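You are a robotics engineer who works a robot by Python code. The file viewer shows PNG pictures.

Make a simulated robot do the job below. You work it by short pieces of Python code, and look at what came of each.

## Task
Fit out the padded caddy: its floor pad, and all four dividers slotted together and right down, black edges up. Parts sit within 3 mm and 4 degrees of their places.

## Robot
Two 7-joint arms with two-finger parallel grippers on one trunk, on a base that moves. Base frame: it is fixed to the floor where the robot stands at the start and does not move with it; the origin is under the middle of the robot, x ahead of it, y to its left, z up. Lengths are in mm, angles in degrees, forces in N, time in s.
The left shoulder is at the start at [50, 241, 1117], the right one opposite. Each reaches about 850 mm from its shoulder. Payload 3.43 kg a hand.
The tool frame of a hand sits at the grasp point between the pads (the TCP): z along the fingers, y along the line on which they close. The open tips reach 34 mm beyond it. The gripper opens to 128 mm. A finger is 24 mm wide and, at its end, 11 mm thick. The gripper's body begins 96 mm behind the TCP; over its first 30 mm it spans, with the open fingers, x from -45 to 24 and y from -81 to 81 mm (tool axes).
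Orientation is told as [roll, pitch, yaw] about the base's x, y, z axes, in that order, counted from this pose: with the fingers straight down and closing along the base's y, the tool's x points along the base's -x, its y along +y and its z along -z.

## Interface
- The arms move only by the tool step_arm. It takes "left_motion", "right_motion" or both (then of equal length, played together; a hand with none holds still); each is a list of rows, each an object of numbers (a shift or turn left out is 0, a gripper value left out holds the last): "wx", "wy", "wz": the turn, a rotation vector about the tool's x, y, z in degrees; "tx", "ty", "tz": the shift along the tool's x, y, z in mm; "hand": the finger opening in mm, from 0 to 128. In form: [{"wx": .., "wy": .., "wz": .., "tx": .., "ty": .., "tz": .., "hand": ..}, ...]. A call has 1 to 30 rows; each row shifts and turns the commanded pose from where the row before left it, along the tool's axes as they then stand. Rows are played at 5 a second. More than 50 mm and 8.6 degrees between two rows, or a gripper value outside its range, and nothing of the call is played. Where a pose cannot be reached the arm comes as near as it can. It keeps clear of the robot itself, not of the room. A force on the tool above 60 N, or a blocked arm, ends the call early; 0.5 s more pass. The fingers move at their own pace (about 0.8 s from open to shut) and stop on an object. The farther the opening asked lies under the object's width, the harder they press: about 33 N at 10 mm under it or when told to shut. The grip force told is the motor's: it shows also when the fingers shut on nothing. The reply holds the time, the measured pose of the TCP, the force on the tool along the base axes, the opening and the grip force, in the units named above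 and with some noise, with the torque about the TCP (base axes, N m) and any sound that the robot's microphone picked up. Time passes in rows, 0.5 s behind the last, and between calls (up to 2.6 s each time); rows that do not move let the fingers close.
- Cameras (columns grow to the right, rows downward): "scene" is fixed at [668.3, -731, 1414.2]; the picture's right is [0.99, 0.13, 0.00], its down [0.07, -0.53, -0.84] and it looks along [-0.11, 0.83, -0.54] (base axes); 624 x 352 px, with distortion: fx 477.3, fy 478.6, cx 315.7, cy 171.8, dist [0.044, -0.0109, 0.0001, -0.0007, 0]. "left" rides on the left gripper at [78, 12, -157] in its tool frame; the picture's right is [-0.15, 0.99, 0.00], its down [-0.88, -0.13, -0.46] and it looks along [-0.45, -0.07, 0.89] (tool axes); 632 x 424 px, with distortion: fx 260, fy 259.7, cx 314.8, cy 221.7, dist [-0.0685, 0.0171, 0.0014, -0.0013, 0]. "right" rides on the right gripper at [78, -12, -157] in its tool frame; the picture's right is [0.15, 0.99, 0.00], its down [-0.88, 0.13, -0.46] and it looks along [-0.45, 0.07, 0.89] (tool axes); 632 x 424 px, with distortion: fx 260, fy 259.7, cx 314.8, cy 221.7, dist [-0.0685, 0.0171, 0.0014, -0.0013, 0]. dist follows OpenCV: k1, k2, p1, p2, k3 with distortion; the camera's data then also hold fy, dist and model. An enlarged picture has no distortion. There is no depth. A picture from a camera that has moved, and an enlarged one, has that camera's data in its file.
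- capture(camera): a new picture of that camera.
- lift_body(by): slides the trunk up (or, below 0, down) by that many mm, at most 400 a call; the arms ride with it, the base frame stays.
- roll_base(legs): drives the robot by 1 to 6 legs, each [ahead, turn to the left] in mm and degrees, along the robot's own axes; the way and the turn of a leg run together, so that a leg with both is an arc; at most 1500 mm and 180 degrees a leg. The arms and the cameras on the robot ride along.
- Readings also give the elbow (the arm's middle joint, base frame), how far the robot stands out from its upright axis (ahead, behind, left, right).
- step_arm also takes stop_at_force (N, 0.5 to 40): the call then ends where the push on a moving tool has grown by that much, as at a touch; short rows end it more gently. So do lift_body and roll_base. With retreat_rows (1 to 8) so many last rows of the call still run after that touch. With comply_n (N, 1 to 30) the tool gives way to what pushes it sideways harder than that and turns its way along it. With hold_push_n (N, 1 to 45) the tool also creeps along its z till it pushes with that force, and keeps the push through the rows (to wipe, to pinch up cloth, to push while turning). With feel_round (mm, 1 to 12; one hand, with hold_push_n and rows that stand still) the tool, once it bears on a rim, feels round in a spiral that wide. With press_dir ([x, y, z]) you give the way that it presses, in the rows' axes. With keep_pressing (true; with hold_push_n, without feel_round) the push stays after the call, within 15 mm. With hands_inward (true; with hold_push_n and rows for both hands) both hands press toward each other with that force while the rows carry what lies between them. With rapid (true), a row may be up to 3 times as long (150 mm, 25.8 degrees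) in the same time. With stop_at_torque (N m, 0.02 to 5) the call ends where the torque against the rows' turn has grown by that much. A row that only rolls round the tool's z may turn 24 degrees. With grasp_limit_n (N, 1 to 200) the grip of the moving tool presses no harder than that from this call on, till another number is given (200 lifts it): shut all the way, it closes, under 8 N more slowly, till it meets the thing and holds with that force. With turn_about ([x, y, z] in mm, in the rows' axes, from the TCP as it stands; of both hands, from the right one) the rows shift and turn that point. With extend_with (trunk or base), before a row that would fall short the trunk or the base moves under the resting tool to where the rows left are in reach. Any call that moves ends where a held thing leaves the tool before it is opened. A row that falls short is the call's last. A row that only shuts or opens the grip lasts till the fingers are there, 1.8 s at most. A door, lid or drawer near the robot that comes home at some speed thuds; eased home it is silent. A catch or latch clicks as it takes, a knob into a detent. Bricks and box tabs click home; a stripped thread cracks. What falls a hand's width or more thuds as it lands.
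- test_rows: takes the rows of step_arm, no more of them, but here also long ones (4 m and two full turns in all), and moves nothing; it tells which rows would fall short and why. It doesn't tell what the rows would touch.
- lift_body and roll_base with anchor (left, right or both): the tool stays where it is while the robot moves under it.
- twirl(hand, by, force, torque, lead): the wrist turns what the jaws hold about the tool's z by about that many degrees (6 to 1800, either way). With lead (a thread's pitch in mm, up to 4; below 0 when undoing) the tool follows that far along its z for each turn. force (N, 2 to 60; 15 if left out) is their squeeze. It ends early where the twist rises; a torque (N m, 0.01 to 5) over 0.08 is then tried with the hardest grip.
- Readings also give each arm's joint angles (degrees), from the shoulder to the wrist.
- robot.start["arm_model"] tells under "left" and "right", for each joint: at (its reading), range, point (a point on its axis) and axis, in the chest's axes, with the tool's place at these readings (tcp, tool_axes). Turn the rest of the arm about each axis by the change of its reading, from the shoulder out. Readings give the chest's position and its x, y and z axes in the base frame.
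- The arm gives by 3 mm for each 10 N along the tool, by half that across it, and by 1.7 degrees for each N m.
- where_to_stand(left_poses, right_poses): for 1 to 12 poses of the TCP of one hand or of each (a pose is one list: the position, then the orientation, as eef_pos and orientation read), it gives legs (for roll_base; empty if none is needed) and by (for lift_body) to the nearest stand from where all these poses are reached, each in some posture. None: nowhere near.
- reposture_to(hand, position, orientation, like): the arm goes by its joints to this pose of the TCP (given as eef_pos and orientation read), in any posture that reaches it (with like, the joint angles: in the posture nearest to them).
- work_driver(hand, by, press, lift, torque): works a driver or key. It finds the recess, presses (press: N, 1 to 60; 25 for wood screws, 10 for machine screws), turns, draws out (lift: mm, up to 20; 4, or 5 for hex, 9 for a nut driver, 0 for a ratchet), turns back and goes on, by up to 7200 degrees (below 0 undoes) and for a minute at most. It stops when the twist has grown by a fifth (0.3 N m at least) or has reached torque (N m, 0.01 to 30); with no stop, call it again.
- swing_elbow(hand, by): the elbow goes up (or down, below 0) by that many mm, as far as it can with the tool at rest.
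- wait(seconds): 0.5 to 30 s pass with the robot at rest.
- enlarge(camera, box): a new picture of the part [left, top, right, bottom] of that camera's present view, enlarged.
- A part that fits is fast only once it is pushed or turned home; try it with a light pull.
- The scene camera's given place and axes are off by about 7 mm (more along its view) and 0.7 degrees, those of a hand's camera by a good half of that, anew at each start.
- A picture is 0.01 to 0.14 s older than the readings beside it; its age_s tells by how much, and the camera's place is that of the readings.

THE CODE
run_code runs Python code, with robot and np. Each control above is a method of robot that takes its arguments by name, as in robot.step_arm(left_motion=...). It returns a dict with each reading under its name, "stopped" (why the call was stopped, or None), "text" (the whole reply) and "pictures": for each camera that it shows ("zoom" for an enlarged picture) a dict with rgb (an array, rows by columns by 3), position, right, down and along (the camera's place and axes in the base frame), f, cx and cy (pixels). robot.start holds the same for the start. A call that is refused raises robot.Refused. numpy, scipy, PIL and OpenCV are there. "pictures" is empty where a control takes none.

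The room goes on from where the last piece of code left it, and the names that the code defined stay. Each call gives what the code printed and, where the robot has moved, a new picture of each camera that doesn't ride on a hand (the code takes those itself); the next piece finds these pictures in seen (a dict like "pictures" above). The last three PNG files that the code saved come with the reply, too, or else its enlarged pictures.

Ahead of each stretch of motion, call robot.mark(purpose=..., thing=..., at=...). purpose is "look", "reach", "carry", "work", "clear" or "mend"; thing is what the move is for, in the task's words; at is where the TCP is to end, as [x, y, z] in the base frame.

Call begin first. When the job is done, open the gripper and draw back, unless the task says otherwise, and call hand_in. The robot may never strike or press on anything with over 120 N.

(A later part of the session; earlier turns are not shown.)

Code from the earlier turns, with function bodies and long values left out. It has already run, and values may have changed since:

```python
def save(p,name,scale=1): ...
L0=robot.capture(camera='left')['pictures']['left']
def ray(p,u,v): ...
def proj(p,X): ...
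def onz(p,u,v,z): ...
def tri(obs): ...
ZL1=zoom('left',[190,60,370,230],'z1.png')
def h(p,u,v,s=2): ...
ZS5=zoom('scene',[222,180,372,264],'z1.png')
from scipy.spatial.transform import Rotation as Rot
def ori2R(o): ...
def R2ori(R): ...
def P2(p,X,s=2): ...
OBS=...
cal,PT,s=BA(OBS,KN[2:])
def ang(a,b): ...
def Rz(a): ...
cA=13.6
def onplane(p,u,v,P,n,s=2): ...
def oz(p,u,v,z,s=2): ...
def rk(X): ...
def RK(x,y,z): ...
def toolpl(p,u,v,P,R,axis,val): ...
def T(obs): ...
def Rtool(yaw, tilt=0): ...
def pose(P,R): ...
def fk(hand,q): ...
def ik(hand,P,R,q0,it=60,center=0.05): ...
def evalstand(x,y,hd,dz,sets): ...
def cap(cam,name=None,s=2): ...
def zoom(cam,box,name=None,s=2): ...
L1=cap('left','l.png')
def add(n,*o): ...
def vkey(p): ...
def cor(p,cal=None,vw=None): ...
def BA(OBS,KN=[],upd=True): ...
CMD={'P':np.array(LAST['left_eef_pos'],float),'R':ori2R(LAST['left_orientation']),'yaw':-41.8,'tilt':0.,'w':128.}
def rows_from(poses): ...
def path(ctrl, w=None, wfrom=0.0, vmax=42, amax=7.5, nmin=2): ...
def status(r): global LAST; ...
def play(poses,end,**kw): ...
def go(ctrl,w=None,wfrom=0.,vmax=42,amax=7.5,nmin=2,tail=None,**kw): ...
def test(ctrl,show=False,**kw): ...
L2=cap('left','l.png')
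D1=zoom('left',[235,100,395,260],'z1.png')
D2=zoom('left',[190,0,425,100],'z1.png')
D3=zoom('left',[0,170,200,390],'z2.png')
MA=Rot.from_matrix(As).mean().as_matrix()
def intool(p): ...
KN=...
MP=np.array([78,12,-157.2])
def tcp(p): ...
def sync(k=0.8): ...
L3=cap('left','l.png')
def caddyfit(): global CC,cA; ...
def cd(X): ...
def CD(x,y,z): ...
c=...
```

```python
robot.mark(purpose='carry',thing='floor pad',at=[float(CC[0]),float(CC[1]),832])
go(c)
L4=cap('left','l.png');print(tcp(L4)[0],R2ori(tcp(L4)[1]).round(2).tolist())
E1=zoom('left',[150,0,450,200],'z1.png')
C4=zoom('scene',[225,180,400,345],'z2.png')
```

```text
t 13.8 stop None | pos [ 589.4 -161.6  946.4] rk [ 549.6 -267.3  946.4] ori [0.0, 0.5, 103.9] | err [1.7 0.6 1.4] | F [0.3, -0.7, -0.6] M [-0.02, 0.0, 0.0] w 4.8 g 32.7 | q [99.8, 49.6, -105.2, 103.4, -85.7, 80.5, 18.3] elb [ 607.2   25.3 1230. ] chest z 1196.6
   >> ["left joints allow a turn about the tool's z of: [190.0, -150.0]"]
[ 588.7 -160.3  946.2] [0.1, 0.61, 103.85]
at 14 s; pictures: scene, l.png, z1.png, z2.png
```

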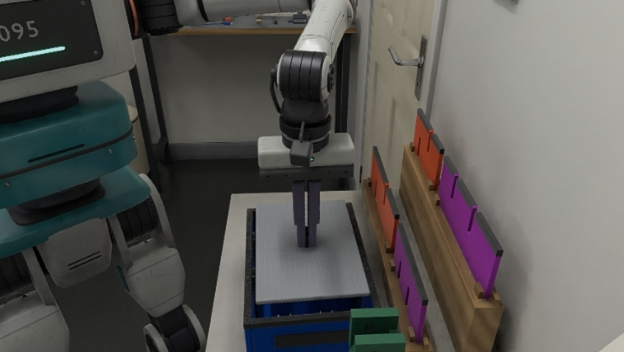

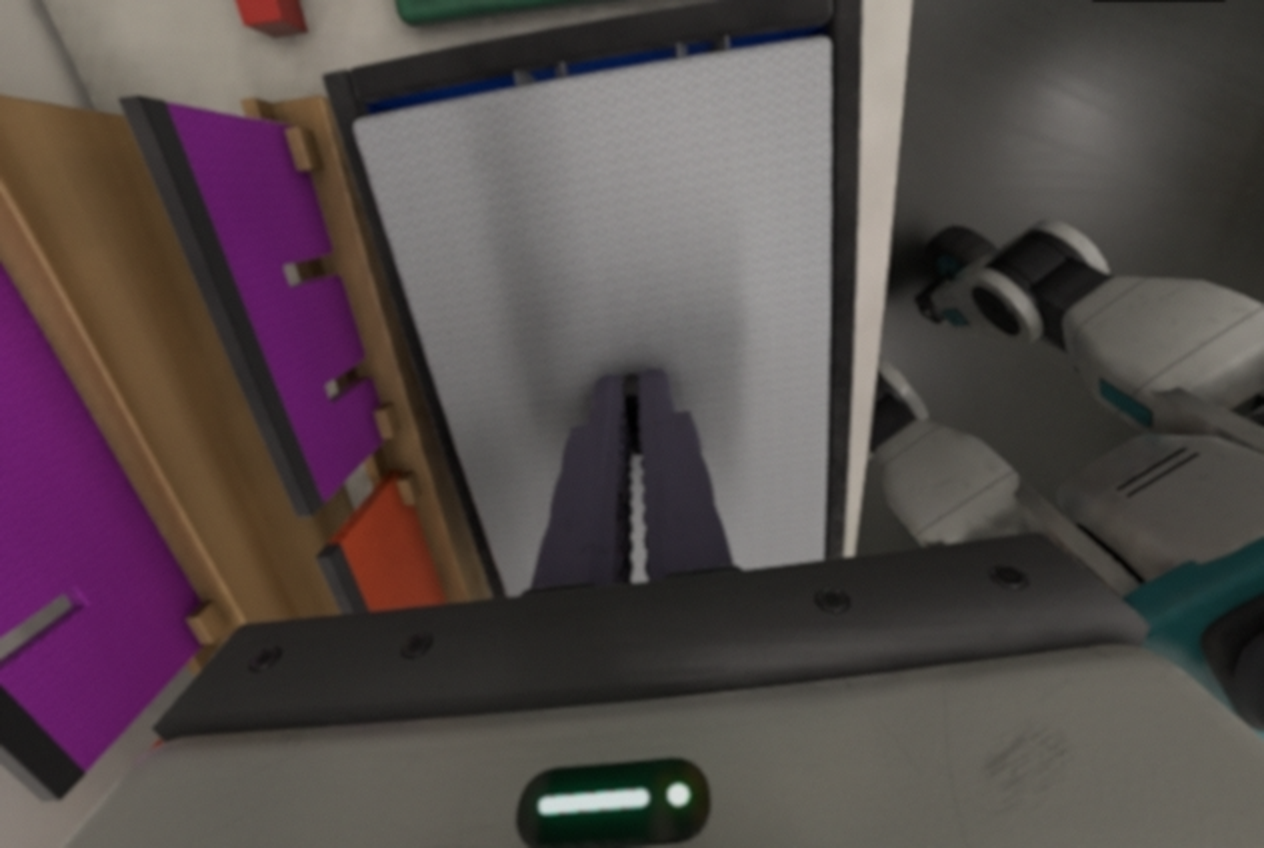

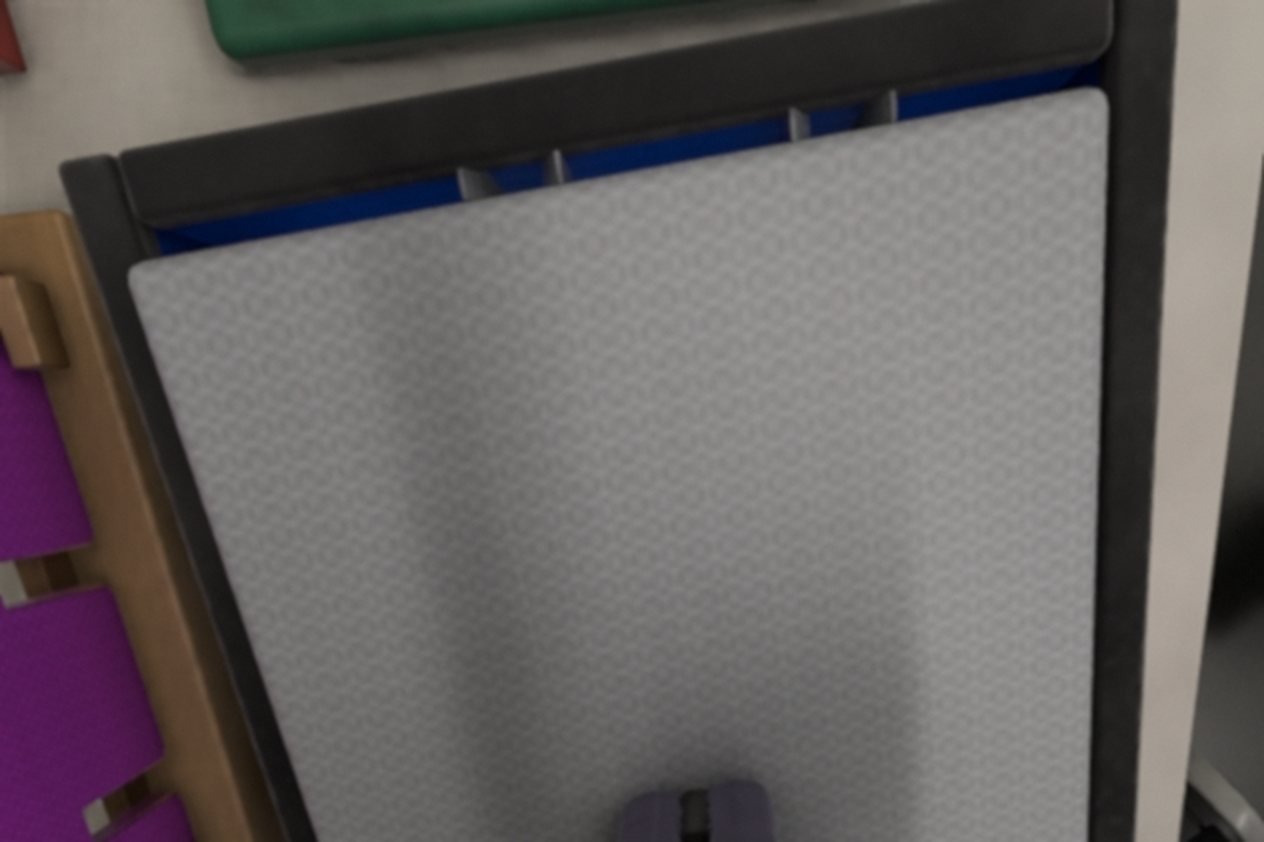

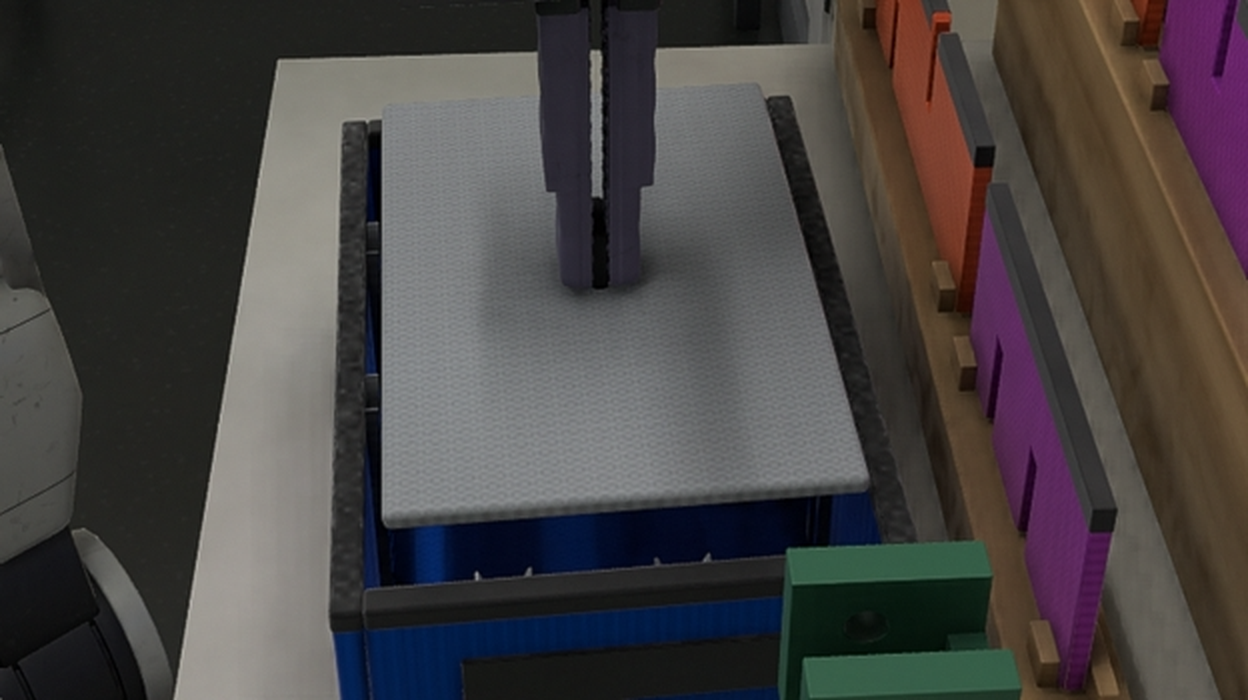

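```python
print('rail wall ends',[cd(oz(E1,u,v,887)) for u,v in [(893,91),(790,108),(557,151),(458,168)]])
for o in ([h(E1,1108,86),h(C4,382,516)],[h(E1,126,265),h(C4,869,479)]):
    g=T(o); print(cd(g[0]),g[1])
print([cd(oz(C4,u,v,906)) for u,v in [(382,516),(869,479),(383,105),(758,84)]])
print([cd(oz(E1,u,v,905)) for u,v in [(1108,86),(126,265),(1089,840),(318,840)]])
print('tcp',cd(tcp(L4)[0]))
E2=zoom('left',[20,35,260,195],'z1.png')
E3=zoom('left',[0,225,250,410],'z2.png')
for p in (E2,E3):
    print({k:np.round(P2(cor(p),v)[0]).tolist() for k,v in PT.items() if k[0] in 'po' and (0<P2(cor(p),v)[0]).all() and (P2(cor(p),v)[0]<[1264,842]).all()})
```

```text
rail wall ends [array([ -48. , -119.5,  887. ]), array([ -30.5, -119.6,  887. ]), array([   9.9, -119.3,  887. ]), array([  27.4, -119.3,  887. ])]
[ -76.6 -110.7  909.9] [0.7, 0.7]
[  79.6 -109.7  909.1] [0.3, 0.3]
[array([ -77.5, -106.7,  906. ]), array([  80.1, -106.9,  906. ]), array([-76.9, 115.4, 906. ]), array([ 78.4, 114.7, 906. ])]
[array([ -77.5, -111.8,  905. ]), array([  81.8, -110.4,  905. ]), array([-78.7,  14.4, 905. ]), array([ 80.8,  -7.9, 905. ])]
tcp [  1.5   1.6 946.2]
{'p1_Rb': [210.0, 76.0], 'p1_Rf': [259.0, 60.0]}
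{'o1_Lb': [1072.0, 829.0], 'o1_Lf': [1095.0, 829.0], 'o1_Rb': [800.0, 234.0], 'o1_Rf': [829.0, 234.0], 'p2_Lf': [194.0, 790.0], 'p2_Lb': [151.0, 794.0], 'p1_Lb': [759.0, 144.0], 'p1_Lf': [789.0, 141.0]}
at 14 s; pictures: z1.png, z2.png
```

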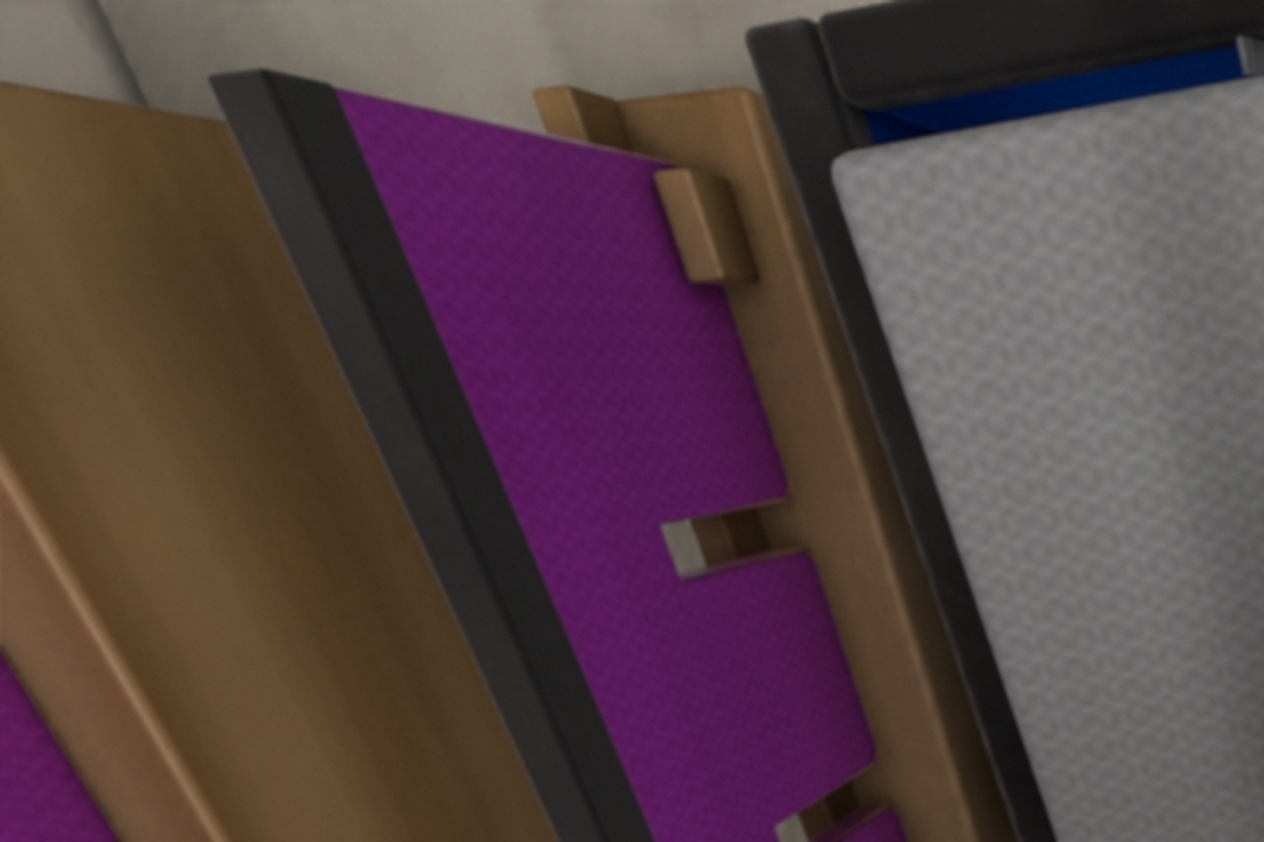

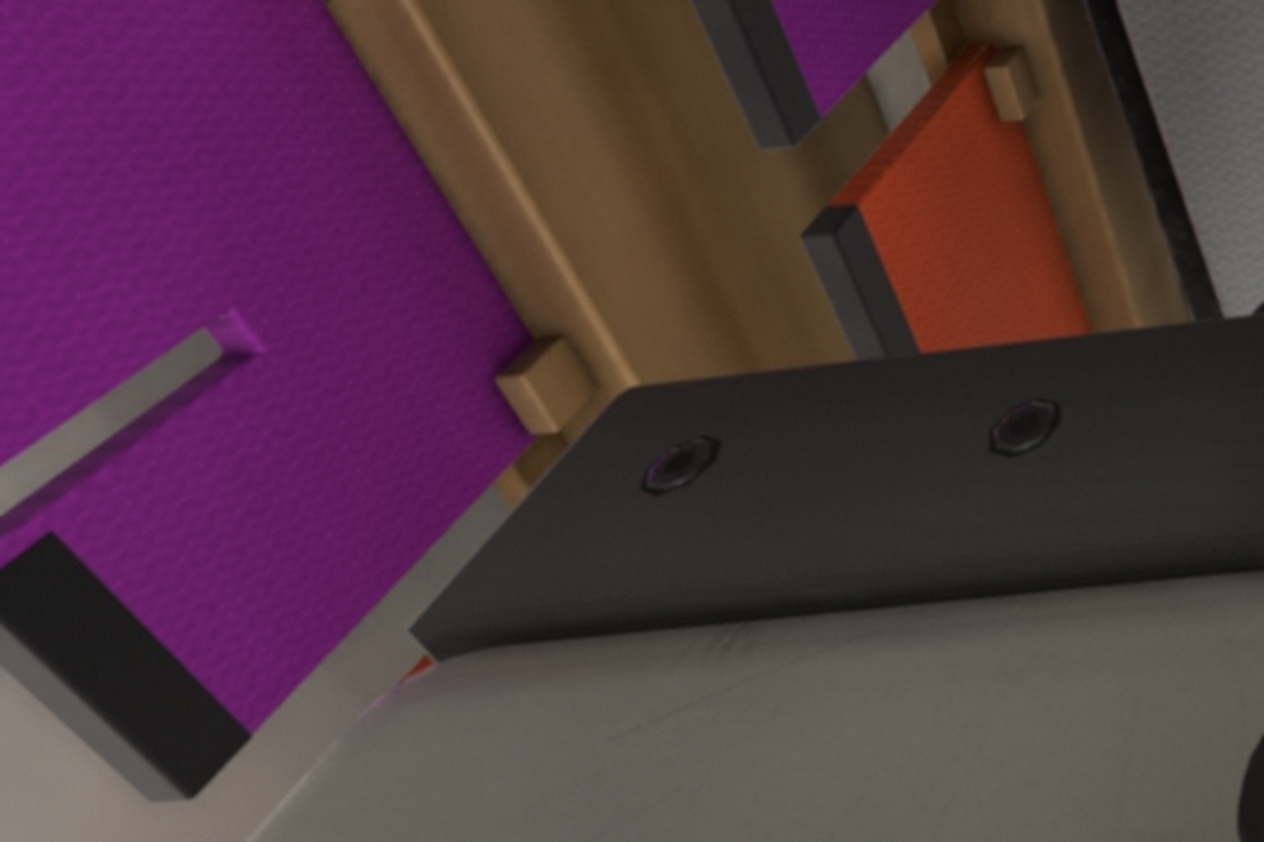

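```python
for n,p,u,v in [('p1_Rb',E2,209,76),('p1_Rf',E2,261,68),('p1_Lb',E3,761,149),('p1_Lf',E3,793,146),('o1_Rb',E3,802,235),('o1_Rf',E3,835,231),('p2_Lf',E3,190,798),('p2_Lb',E3,152,801)]: add(n,h(p,u,v))
sync(0.9)
y=90+cA
r=go([list(CD(0,-0.3,938))+[y,0],list(CD(0,-0.3,930))+[y,0],list(CD(0,-0.3,829))+[y,0]],vmax=5,stop_at_force=4)
L5=cap('left','l.png');print(cd(tcp(L5)[0]),R2ori(tcp(L5)[1]).round(2).tolist())
C5=zoom('scene',[225,180,400,345],'z2.png')
```

```text
settled [ 588.7 -160.3  946.2] [0.1, 0.61, 103.85] vs cmd [1.1 1.9 1.2]
t 19.7 stop stopped in row 26 (left hand): the force on the tool changed by as much as was asked; the commanded pose now lies on the row's line, as far along as the tool got | pos [ 588.7 -163.6  831.8] rk [ 548.6 -269.1  831.8] ori [0.0, -0.2, 103.5] | err [0. 0. 0.] | F [-0.4, -0.6, 1.1] M [-0.07, 0.03, -0.04] w 4.8 g 32.8 | q [88.1, 45.3, -110.9, 97.5, -94.4, 68.4, 18.5] elb [ 605.9    3.4 1181.7] chest z 1196.2
   >> ["left joints allow a turn about the tool's z of: [190.0, -150.0]", "stopped in row 26 (left hand): the force on the tool changed by as much as was asked; the commanded pose now lies on the row's line, as far along as the tool got"]
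[ -0.2  -0.9 831.9] [0.05, -0.18, 103.38]
at 20 s; pictures: scene, l.png, z2.png
```

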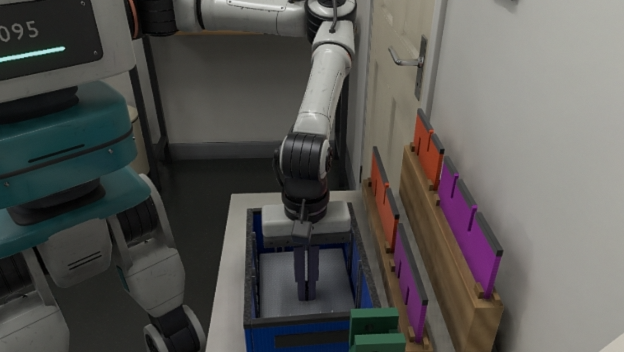

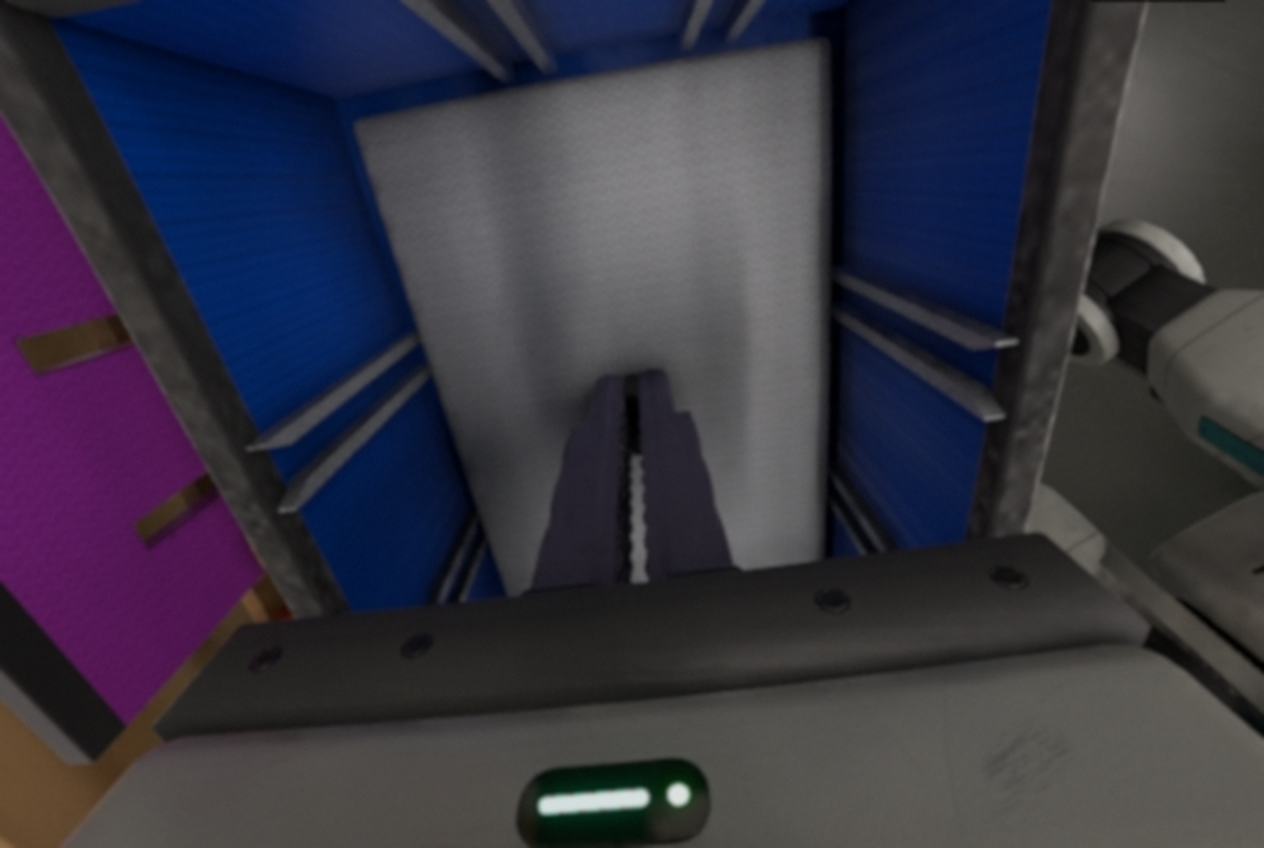

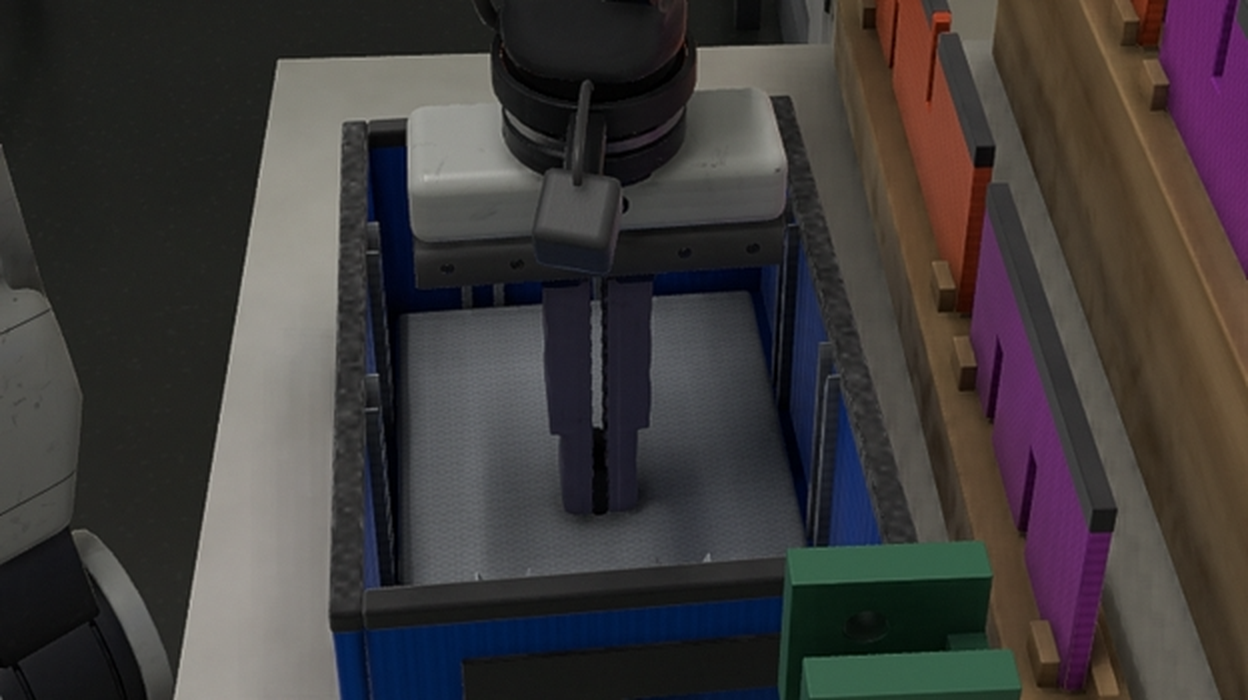

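```python
F1=zoom('left',[100,150,250,280],'z1.png')
F2=zoom('left',[390,115,540,230],'z2.png')
F3=zoom('left',[150,0,440,110],'z3.png')
print(P2(cor(F1),[PT['f1'],PT['f2']]),P2(cor(F2),[PT['w1'],PT['w2']]))
```

```text
[[305.8 485. ]
 [404.1 680. ]] [[830.3 431.3]
 [779.5 693. ]]
at 20 s; pictures: z1.png, z2.png, z3.png
```

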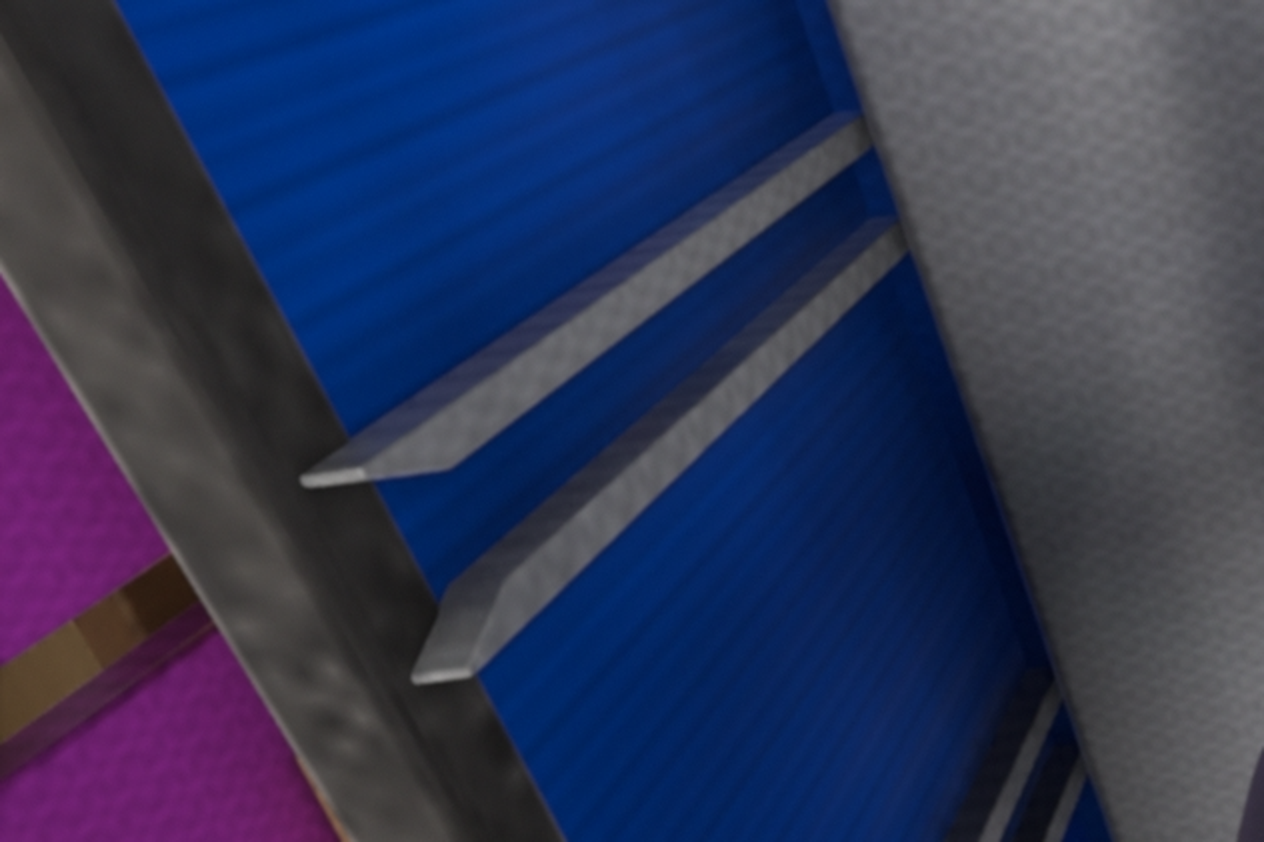

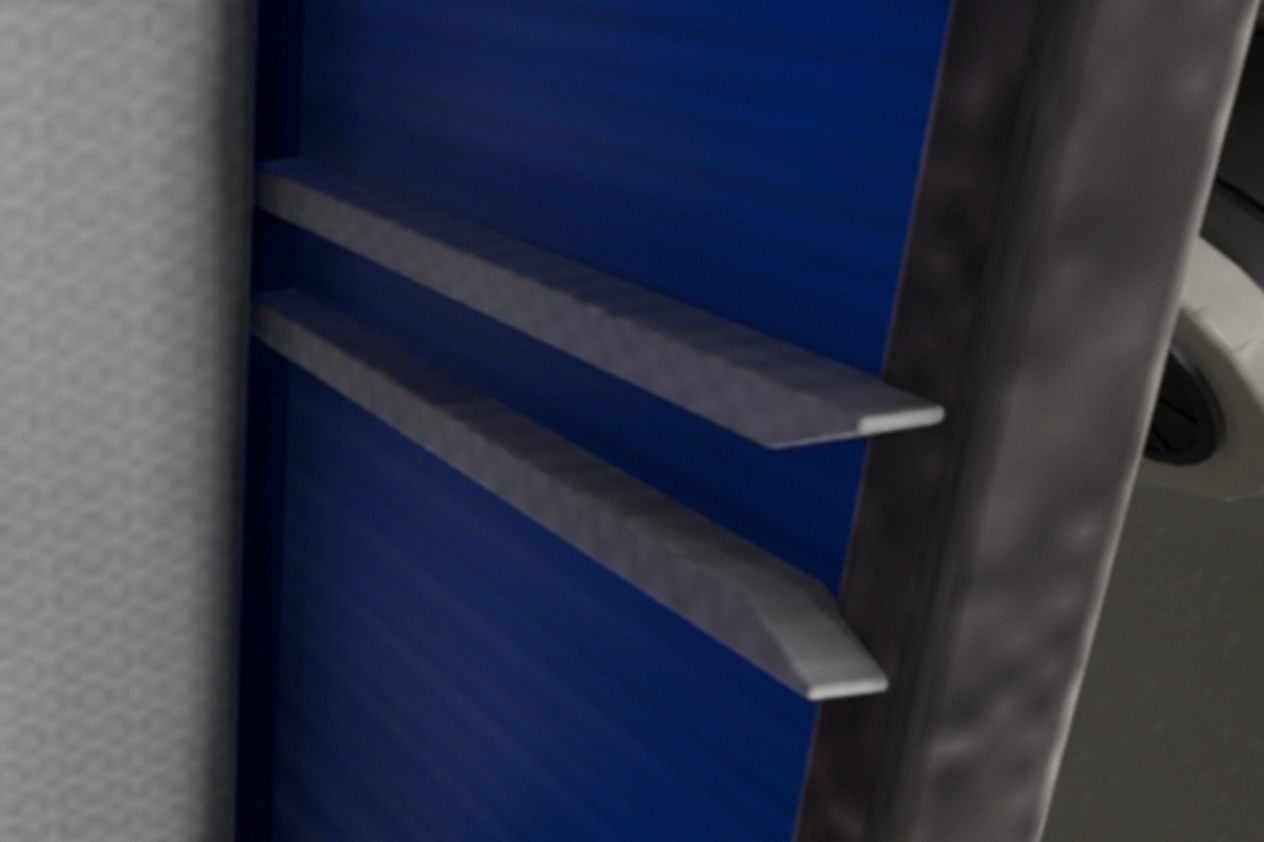

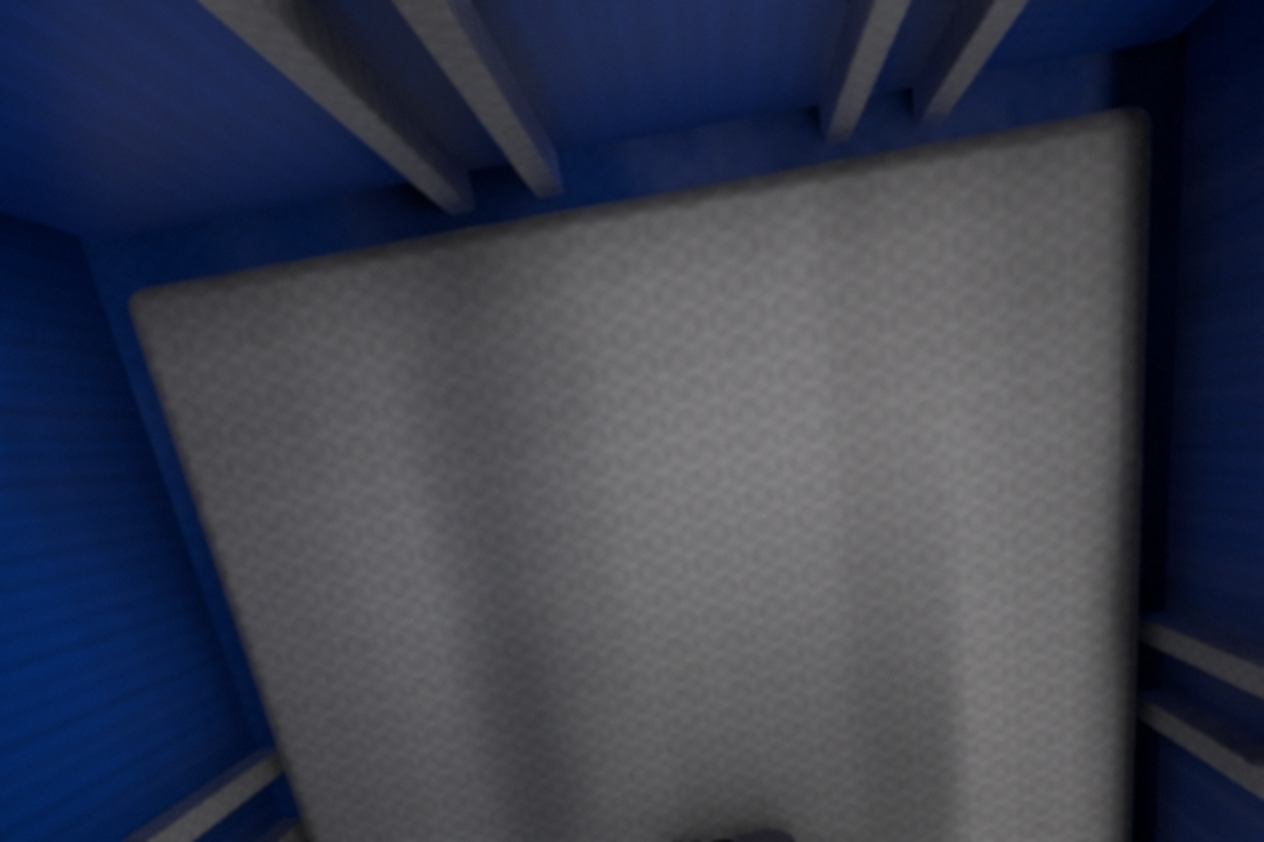

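```python
for n,p,u,v in [('f1',F1,301,482),('f2',F1,414,680),('w1',F2,861,426),('w2',F2,809,692)]: add(n,h(p,u,v))
BA(OBS,KN);caddyfit()
print([cd(oz(p,u,v,886.5)) for p,u,v in [(F1,301,482),(F1,364,475),(F1,414,680),(F1,472,673),(F2,861,426),(F2,944,413),(F2,809,692),(F2,887,685)]])
print([cd(PT[k]) for k in ('f1','f2','w1','w2','s1','n1')])
print('floor',[cd(oz(F3,u,v,786)) for u,v in [(80,236),(1187,33),(460,212),(836,140)]],'pad',[cd(oz(F3,u,v,791)) for u,v in [(127,291),(1151,105),(303,840),(1132,840)]])
for k in PT:
    if k[0] in 'po' and '_' in k: print(k,rk(PT[k]))
def back(s,y,t=7.,xb=792.6): return list(RK(xb-s*np.sin(np.radians(t)),y,902+s*np.cos(np.radians(t))))+[100.6,t]
c=[list(CD(0,-0.7,900))+[103.5,0],list(CD(0,-0.7,1000))+[103.5,0],list(RK(700,-270,1065))+[101,6],back(145,-270)]
test(c,True,w=36)
```

```text
{'left': [-2.31, 0.75, 0.74, 0.24, 0.15, -0.06], 'right': [-0.21, -6.43, -0.93, -0.0, -0.07, -0.06], 'scene': [7.2, 7.64, 10.53, 0.33, 0.15, -0.21]} rms 0.63 sd left [0.43, 0.42, 0.48, 0.11, 0.1, 0.09]
angle 13.52 centre [ 587.2 -162.4    0. ] w..f 164.43777923971913 s..n 231.63061586686214
long ch [np.float64(-39.83742655455353), np.float64(18.120741795042022)] short ch [np.float64(-30.277900848150978), np.float64(55.13602934924339)]
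[array([ 85.2, -38.6, 886.5]), array([ 80.5, -38.5, 886.5]), array([ 85. , -21.4, 886.5]), array([ 80.4, -21.4, 886.5]), array([-80. , -38.8, 886.5]), array([-84.6, -38.8, 886.5]), array([-79.9, -21.8, 886.5]), array([-84.6, -21.6, 886.5])]
[array([ 84.9, -38.7, 886.7]), array([ 85. , -21.5, 886.6]), array([-79.7, -38.9, 886.9]), array([-79.6, -22. , 886.8]), array([ -48.3, -116. ,  887.4]), array([-48.4, 115.7, 887.6])]
floor [array([  85.5, -121.1,  786. ]), array([ -84.8, -120.6,  786. ]), array([  25.9, -115.3,  786. ]), array([ -32.8, -115.7,  786. ])] pad [array([  78.9, -112.2,  791. ]), array([ -78.1, -112.1,  791. ]), array([ 80.7, -21.6, 791. ]), array([-78.6,   2. , 791. ])]
o1_Lb [708.4  37.3 908. ]
o1_Lf [701.3  38.1 907.7]
o1_Rb [ 708.9 -198.6  908.2]
o1_Rf [ 701.8 -198.7  908. ]
p2_Lf [ 786.6 -152.   993.4]
p2_Lb [ 794.1 -151.6  993.2]
p2_Rf [ 787.3 -387.7  993.2]
p2_Rb [ 794.2 -388.5  993.5]
o2_Rf [ 785.8 -129.9  994.2]
o2_Rb [ 793.4 -128.8  993.8]
p1_Lb [ 708.3 -222.6  909.1]
p1_Lf [ 701.6 -222.6  909. ]
p1_Rb [ 709.7 -388.7  908.3]
p1_Rf [ 702.3 -388.9  908.7]
   [ 548.3 -268.9  846.4] [  0.    0.  103.6] 36
   [ 547.9 -268.7  875.7] [  0.    0.  103.5] 36
   [ 547.5 -268.4  913.7] [  0.    0.  103.5] 36
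   [ 547.4 -268.3  951.8] [ -0.    0.  103.5] 36
   [ 559.6 -268.4  987.2] [ -0.5   0.  103.3] 36
   [ 587.2 -268.8 1013.1] [ -1.6   0.1 102.8] 36
   [ 620.6 -269.1 1031.2] [ -2.9   0.1 102.3] 36
   [ 656.4 -269.5 1044.1] [ -4.2   0.1 101.7] 36
   [ 693.6 -269.8 1051.5] [ -5.3   0.1 101.3] 36
   [ 731.6 -269.9 1052.6] [ -6.3   0.  100.9] 36
   [ 760.6 -270.  1049.1] [ -6.8   0.  100.7] 36
   [ 774.9 -270.  1045.9] [ -7.    0.  100.6] 36
12 every row is in reach
at 20 s; pictures: scene
```

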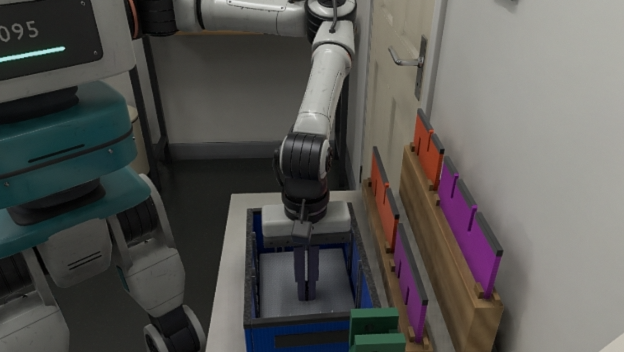

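```python
def back(s,y,t=7.,xb=791.6): return list(RK(xb-s*np.sin(np.radians(t)),y,902+s*np.cos(np.radians(t))))+[100.65,t]
robot.mark(purpose='clear',thing='floor pad',at=[float(v) for v in CMD['P']])
status(robot.step_arm(left_motion=[{'hand':36}]))
robot.mark(purpose='reach',thing='long purple divider',at=[float(v) for v in back(100,-270)[:3]])
c=[list(CD(0,-0.7,900))+[103.5,0],list(CD(0,-0.7,1000))+[103.5,0],list(RK(700,-270,1065))+[101,6],back(145,-270)]
go(c)
L6=cap('left','l.png');print(rk(tcp(L6)[0]),R2ori(tcp(L6)[1]).round(2).tolist())
C6=zoom('scene',[380,0,624,260],'z2.png')
```

```text
t 20.7 stop None | pos [ 588.7 -163.5  831.7] rk [ 548.6 -269.   831.7] ori [0.0, -0.2, 103.5] | err [ 0.   0.1 -0.1] | F [0.2, -0.4, 0.5] M [-0.02, -0.03, -0.04] w 36.0 g 0.0 | q [88.1, 45.3, -110.9, 97.5, -94.4, 68.4, 18.5] elb [ 605.9    3.4 1181.7] chest z 1196.3
   >> ["left joints allow a turn about the tool's z of: [190.0, -150.0]"]
t 23.5 stop None | pos [ 808.4 -122.9 1046.3] rk [ 772.  -269.5 1046.3] ori [-6.9, -0.1, 100.6] | err [-2.   0.1  0.4] | F [-0.1, -0.5, -0.4] M [-0.04, 0.02, -0.01] w 36.0 g 0.0 | q [104.7, 42.1, -102.1, 54.7, -86.2, 91.6, -26.0] elb [ 594.    -8.9 1252.6] chest z 1196.3
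   >> ["left joints allow a turn about the tool's z of: [140.0, -200.0]"]
[ 772.  -268.9 1046.6] [-6.77, -0.21, 100.63]
at 24 s; pictures: scene, l.png, z2.png
```

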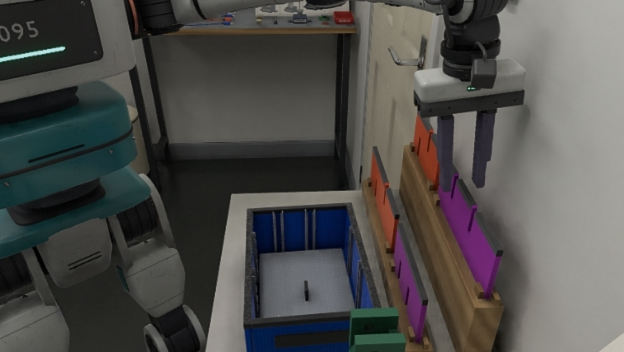

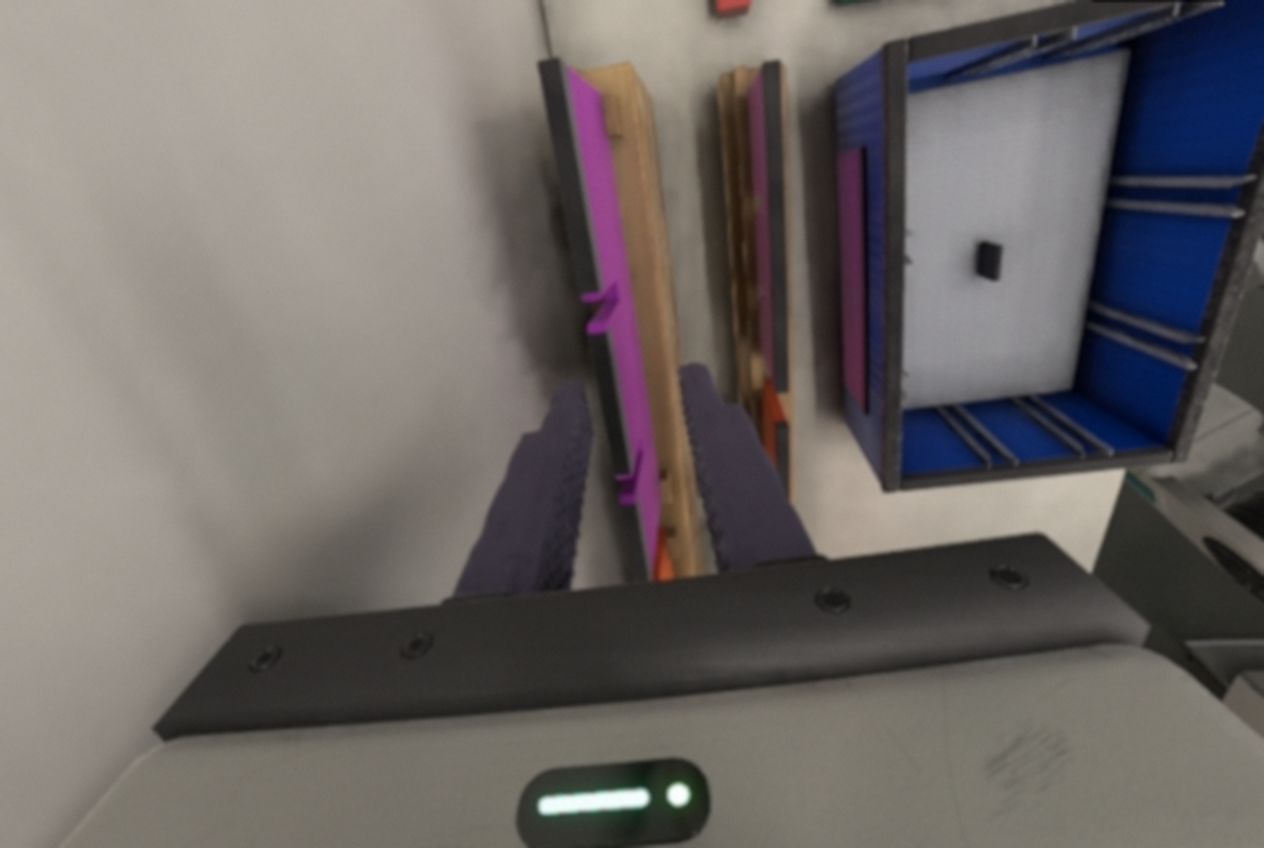

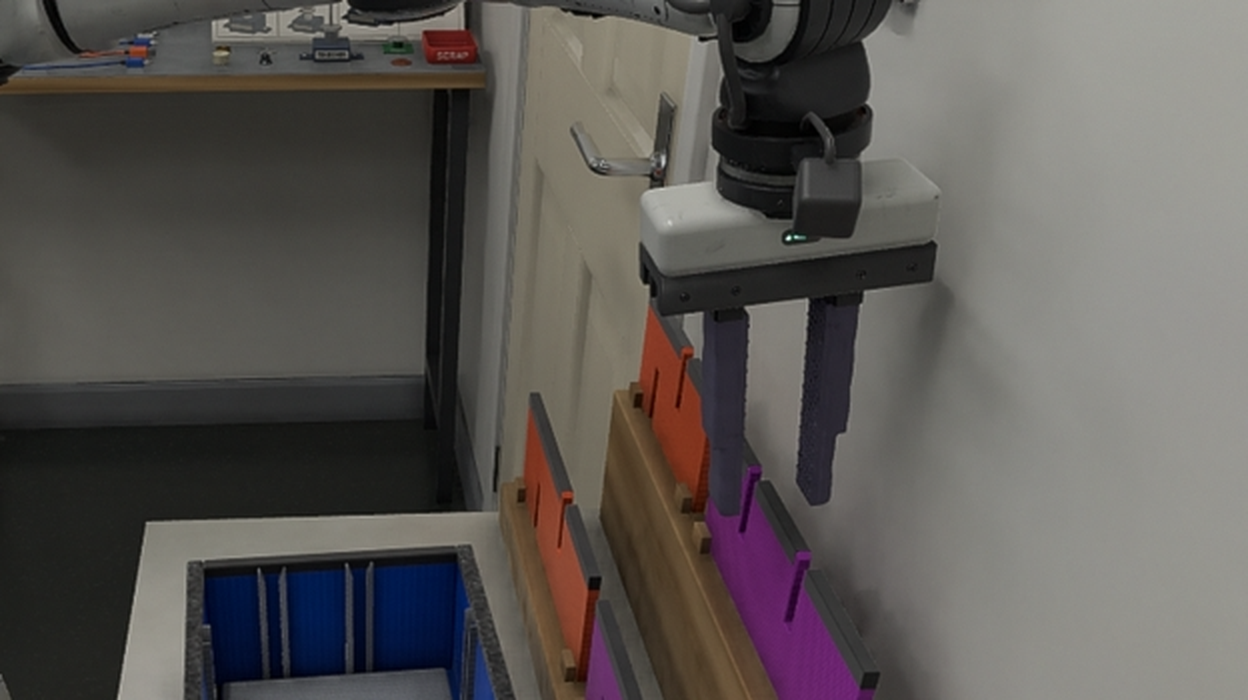

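```python
G1=zoom('left',[250,0,410,100],'z1.png')
G2=zoom('left',[430,130,632,260],'z2.png')
G3=zoom('left',[250,120,380,290],'z3.png')
def show(p,pre=''):
    print({k:np.round(P2(cor(p),v)[0]).tolist() for k,v in PT.items() if k in OBS and (not pre or k[0] in pre) and (0<P2(cor(p),v)[0]).all() and (P2(cor(p),v)[0]<[1264,842]).all()})
show(G1);show(G2);show(G3)
```

```text
{'p2_Rf': [232.0, 284.0], 'p2_Rb': [155.0, 289.0], 'p1_Rb': [1027.0, 283.0], 'p1_Rf': [1093.0, 268.0]}
{'n1': [764.0, 607.0], 'n2': [676.0, 617.0], 'n3': [468.0, 637.0], 'f2': [135.0, 73.0], 'f3': [124.0, 396.0], 'f4': [119.0, 470.0], 'w3': [1037.0, 280.0], 'w4': [1007.0, 360.0], 'n4': [386.0, 647.0]}
{'o1_Rb': [991.0, 470.0], 'o1_Rf': [1020.0, 467.0], 'p1_Lb': [992.0, 383.0], 'p1_Lf': [1021.0, 380.0]}
at 24 s; pictures: z1.png, z2.png, z3.png
```

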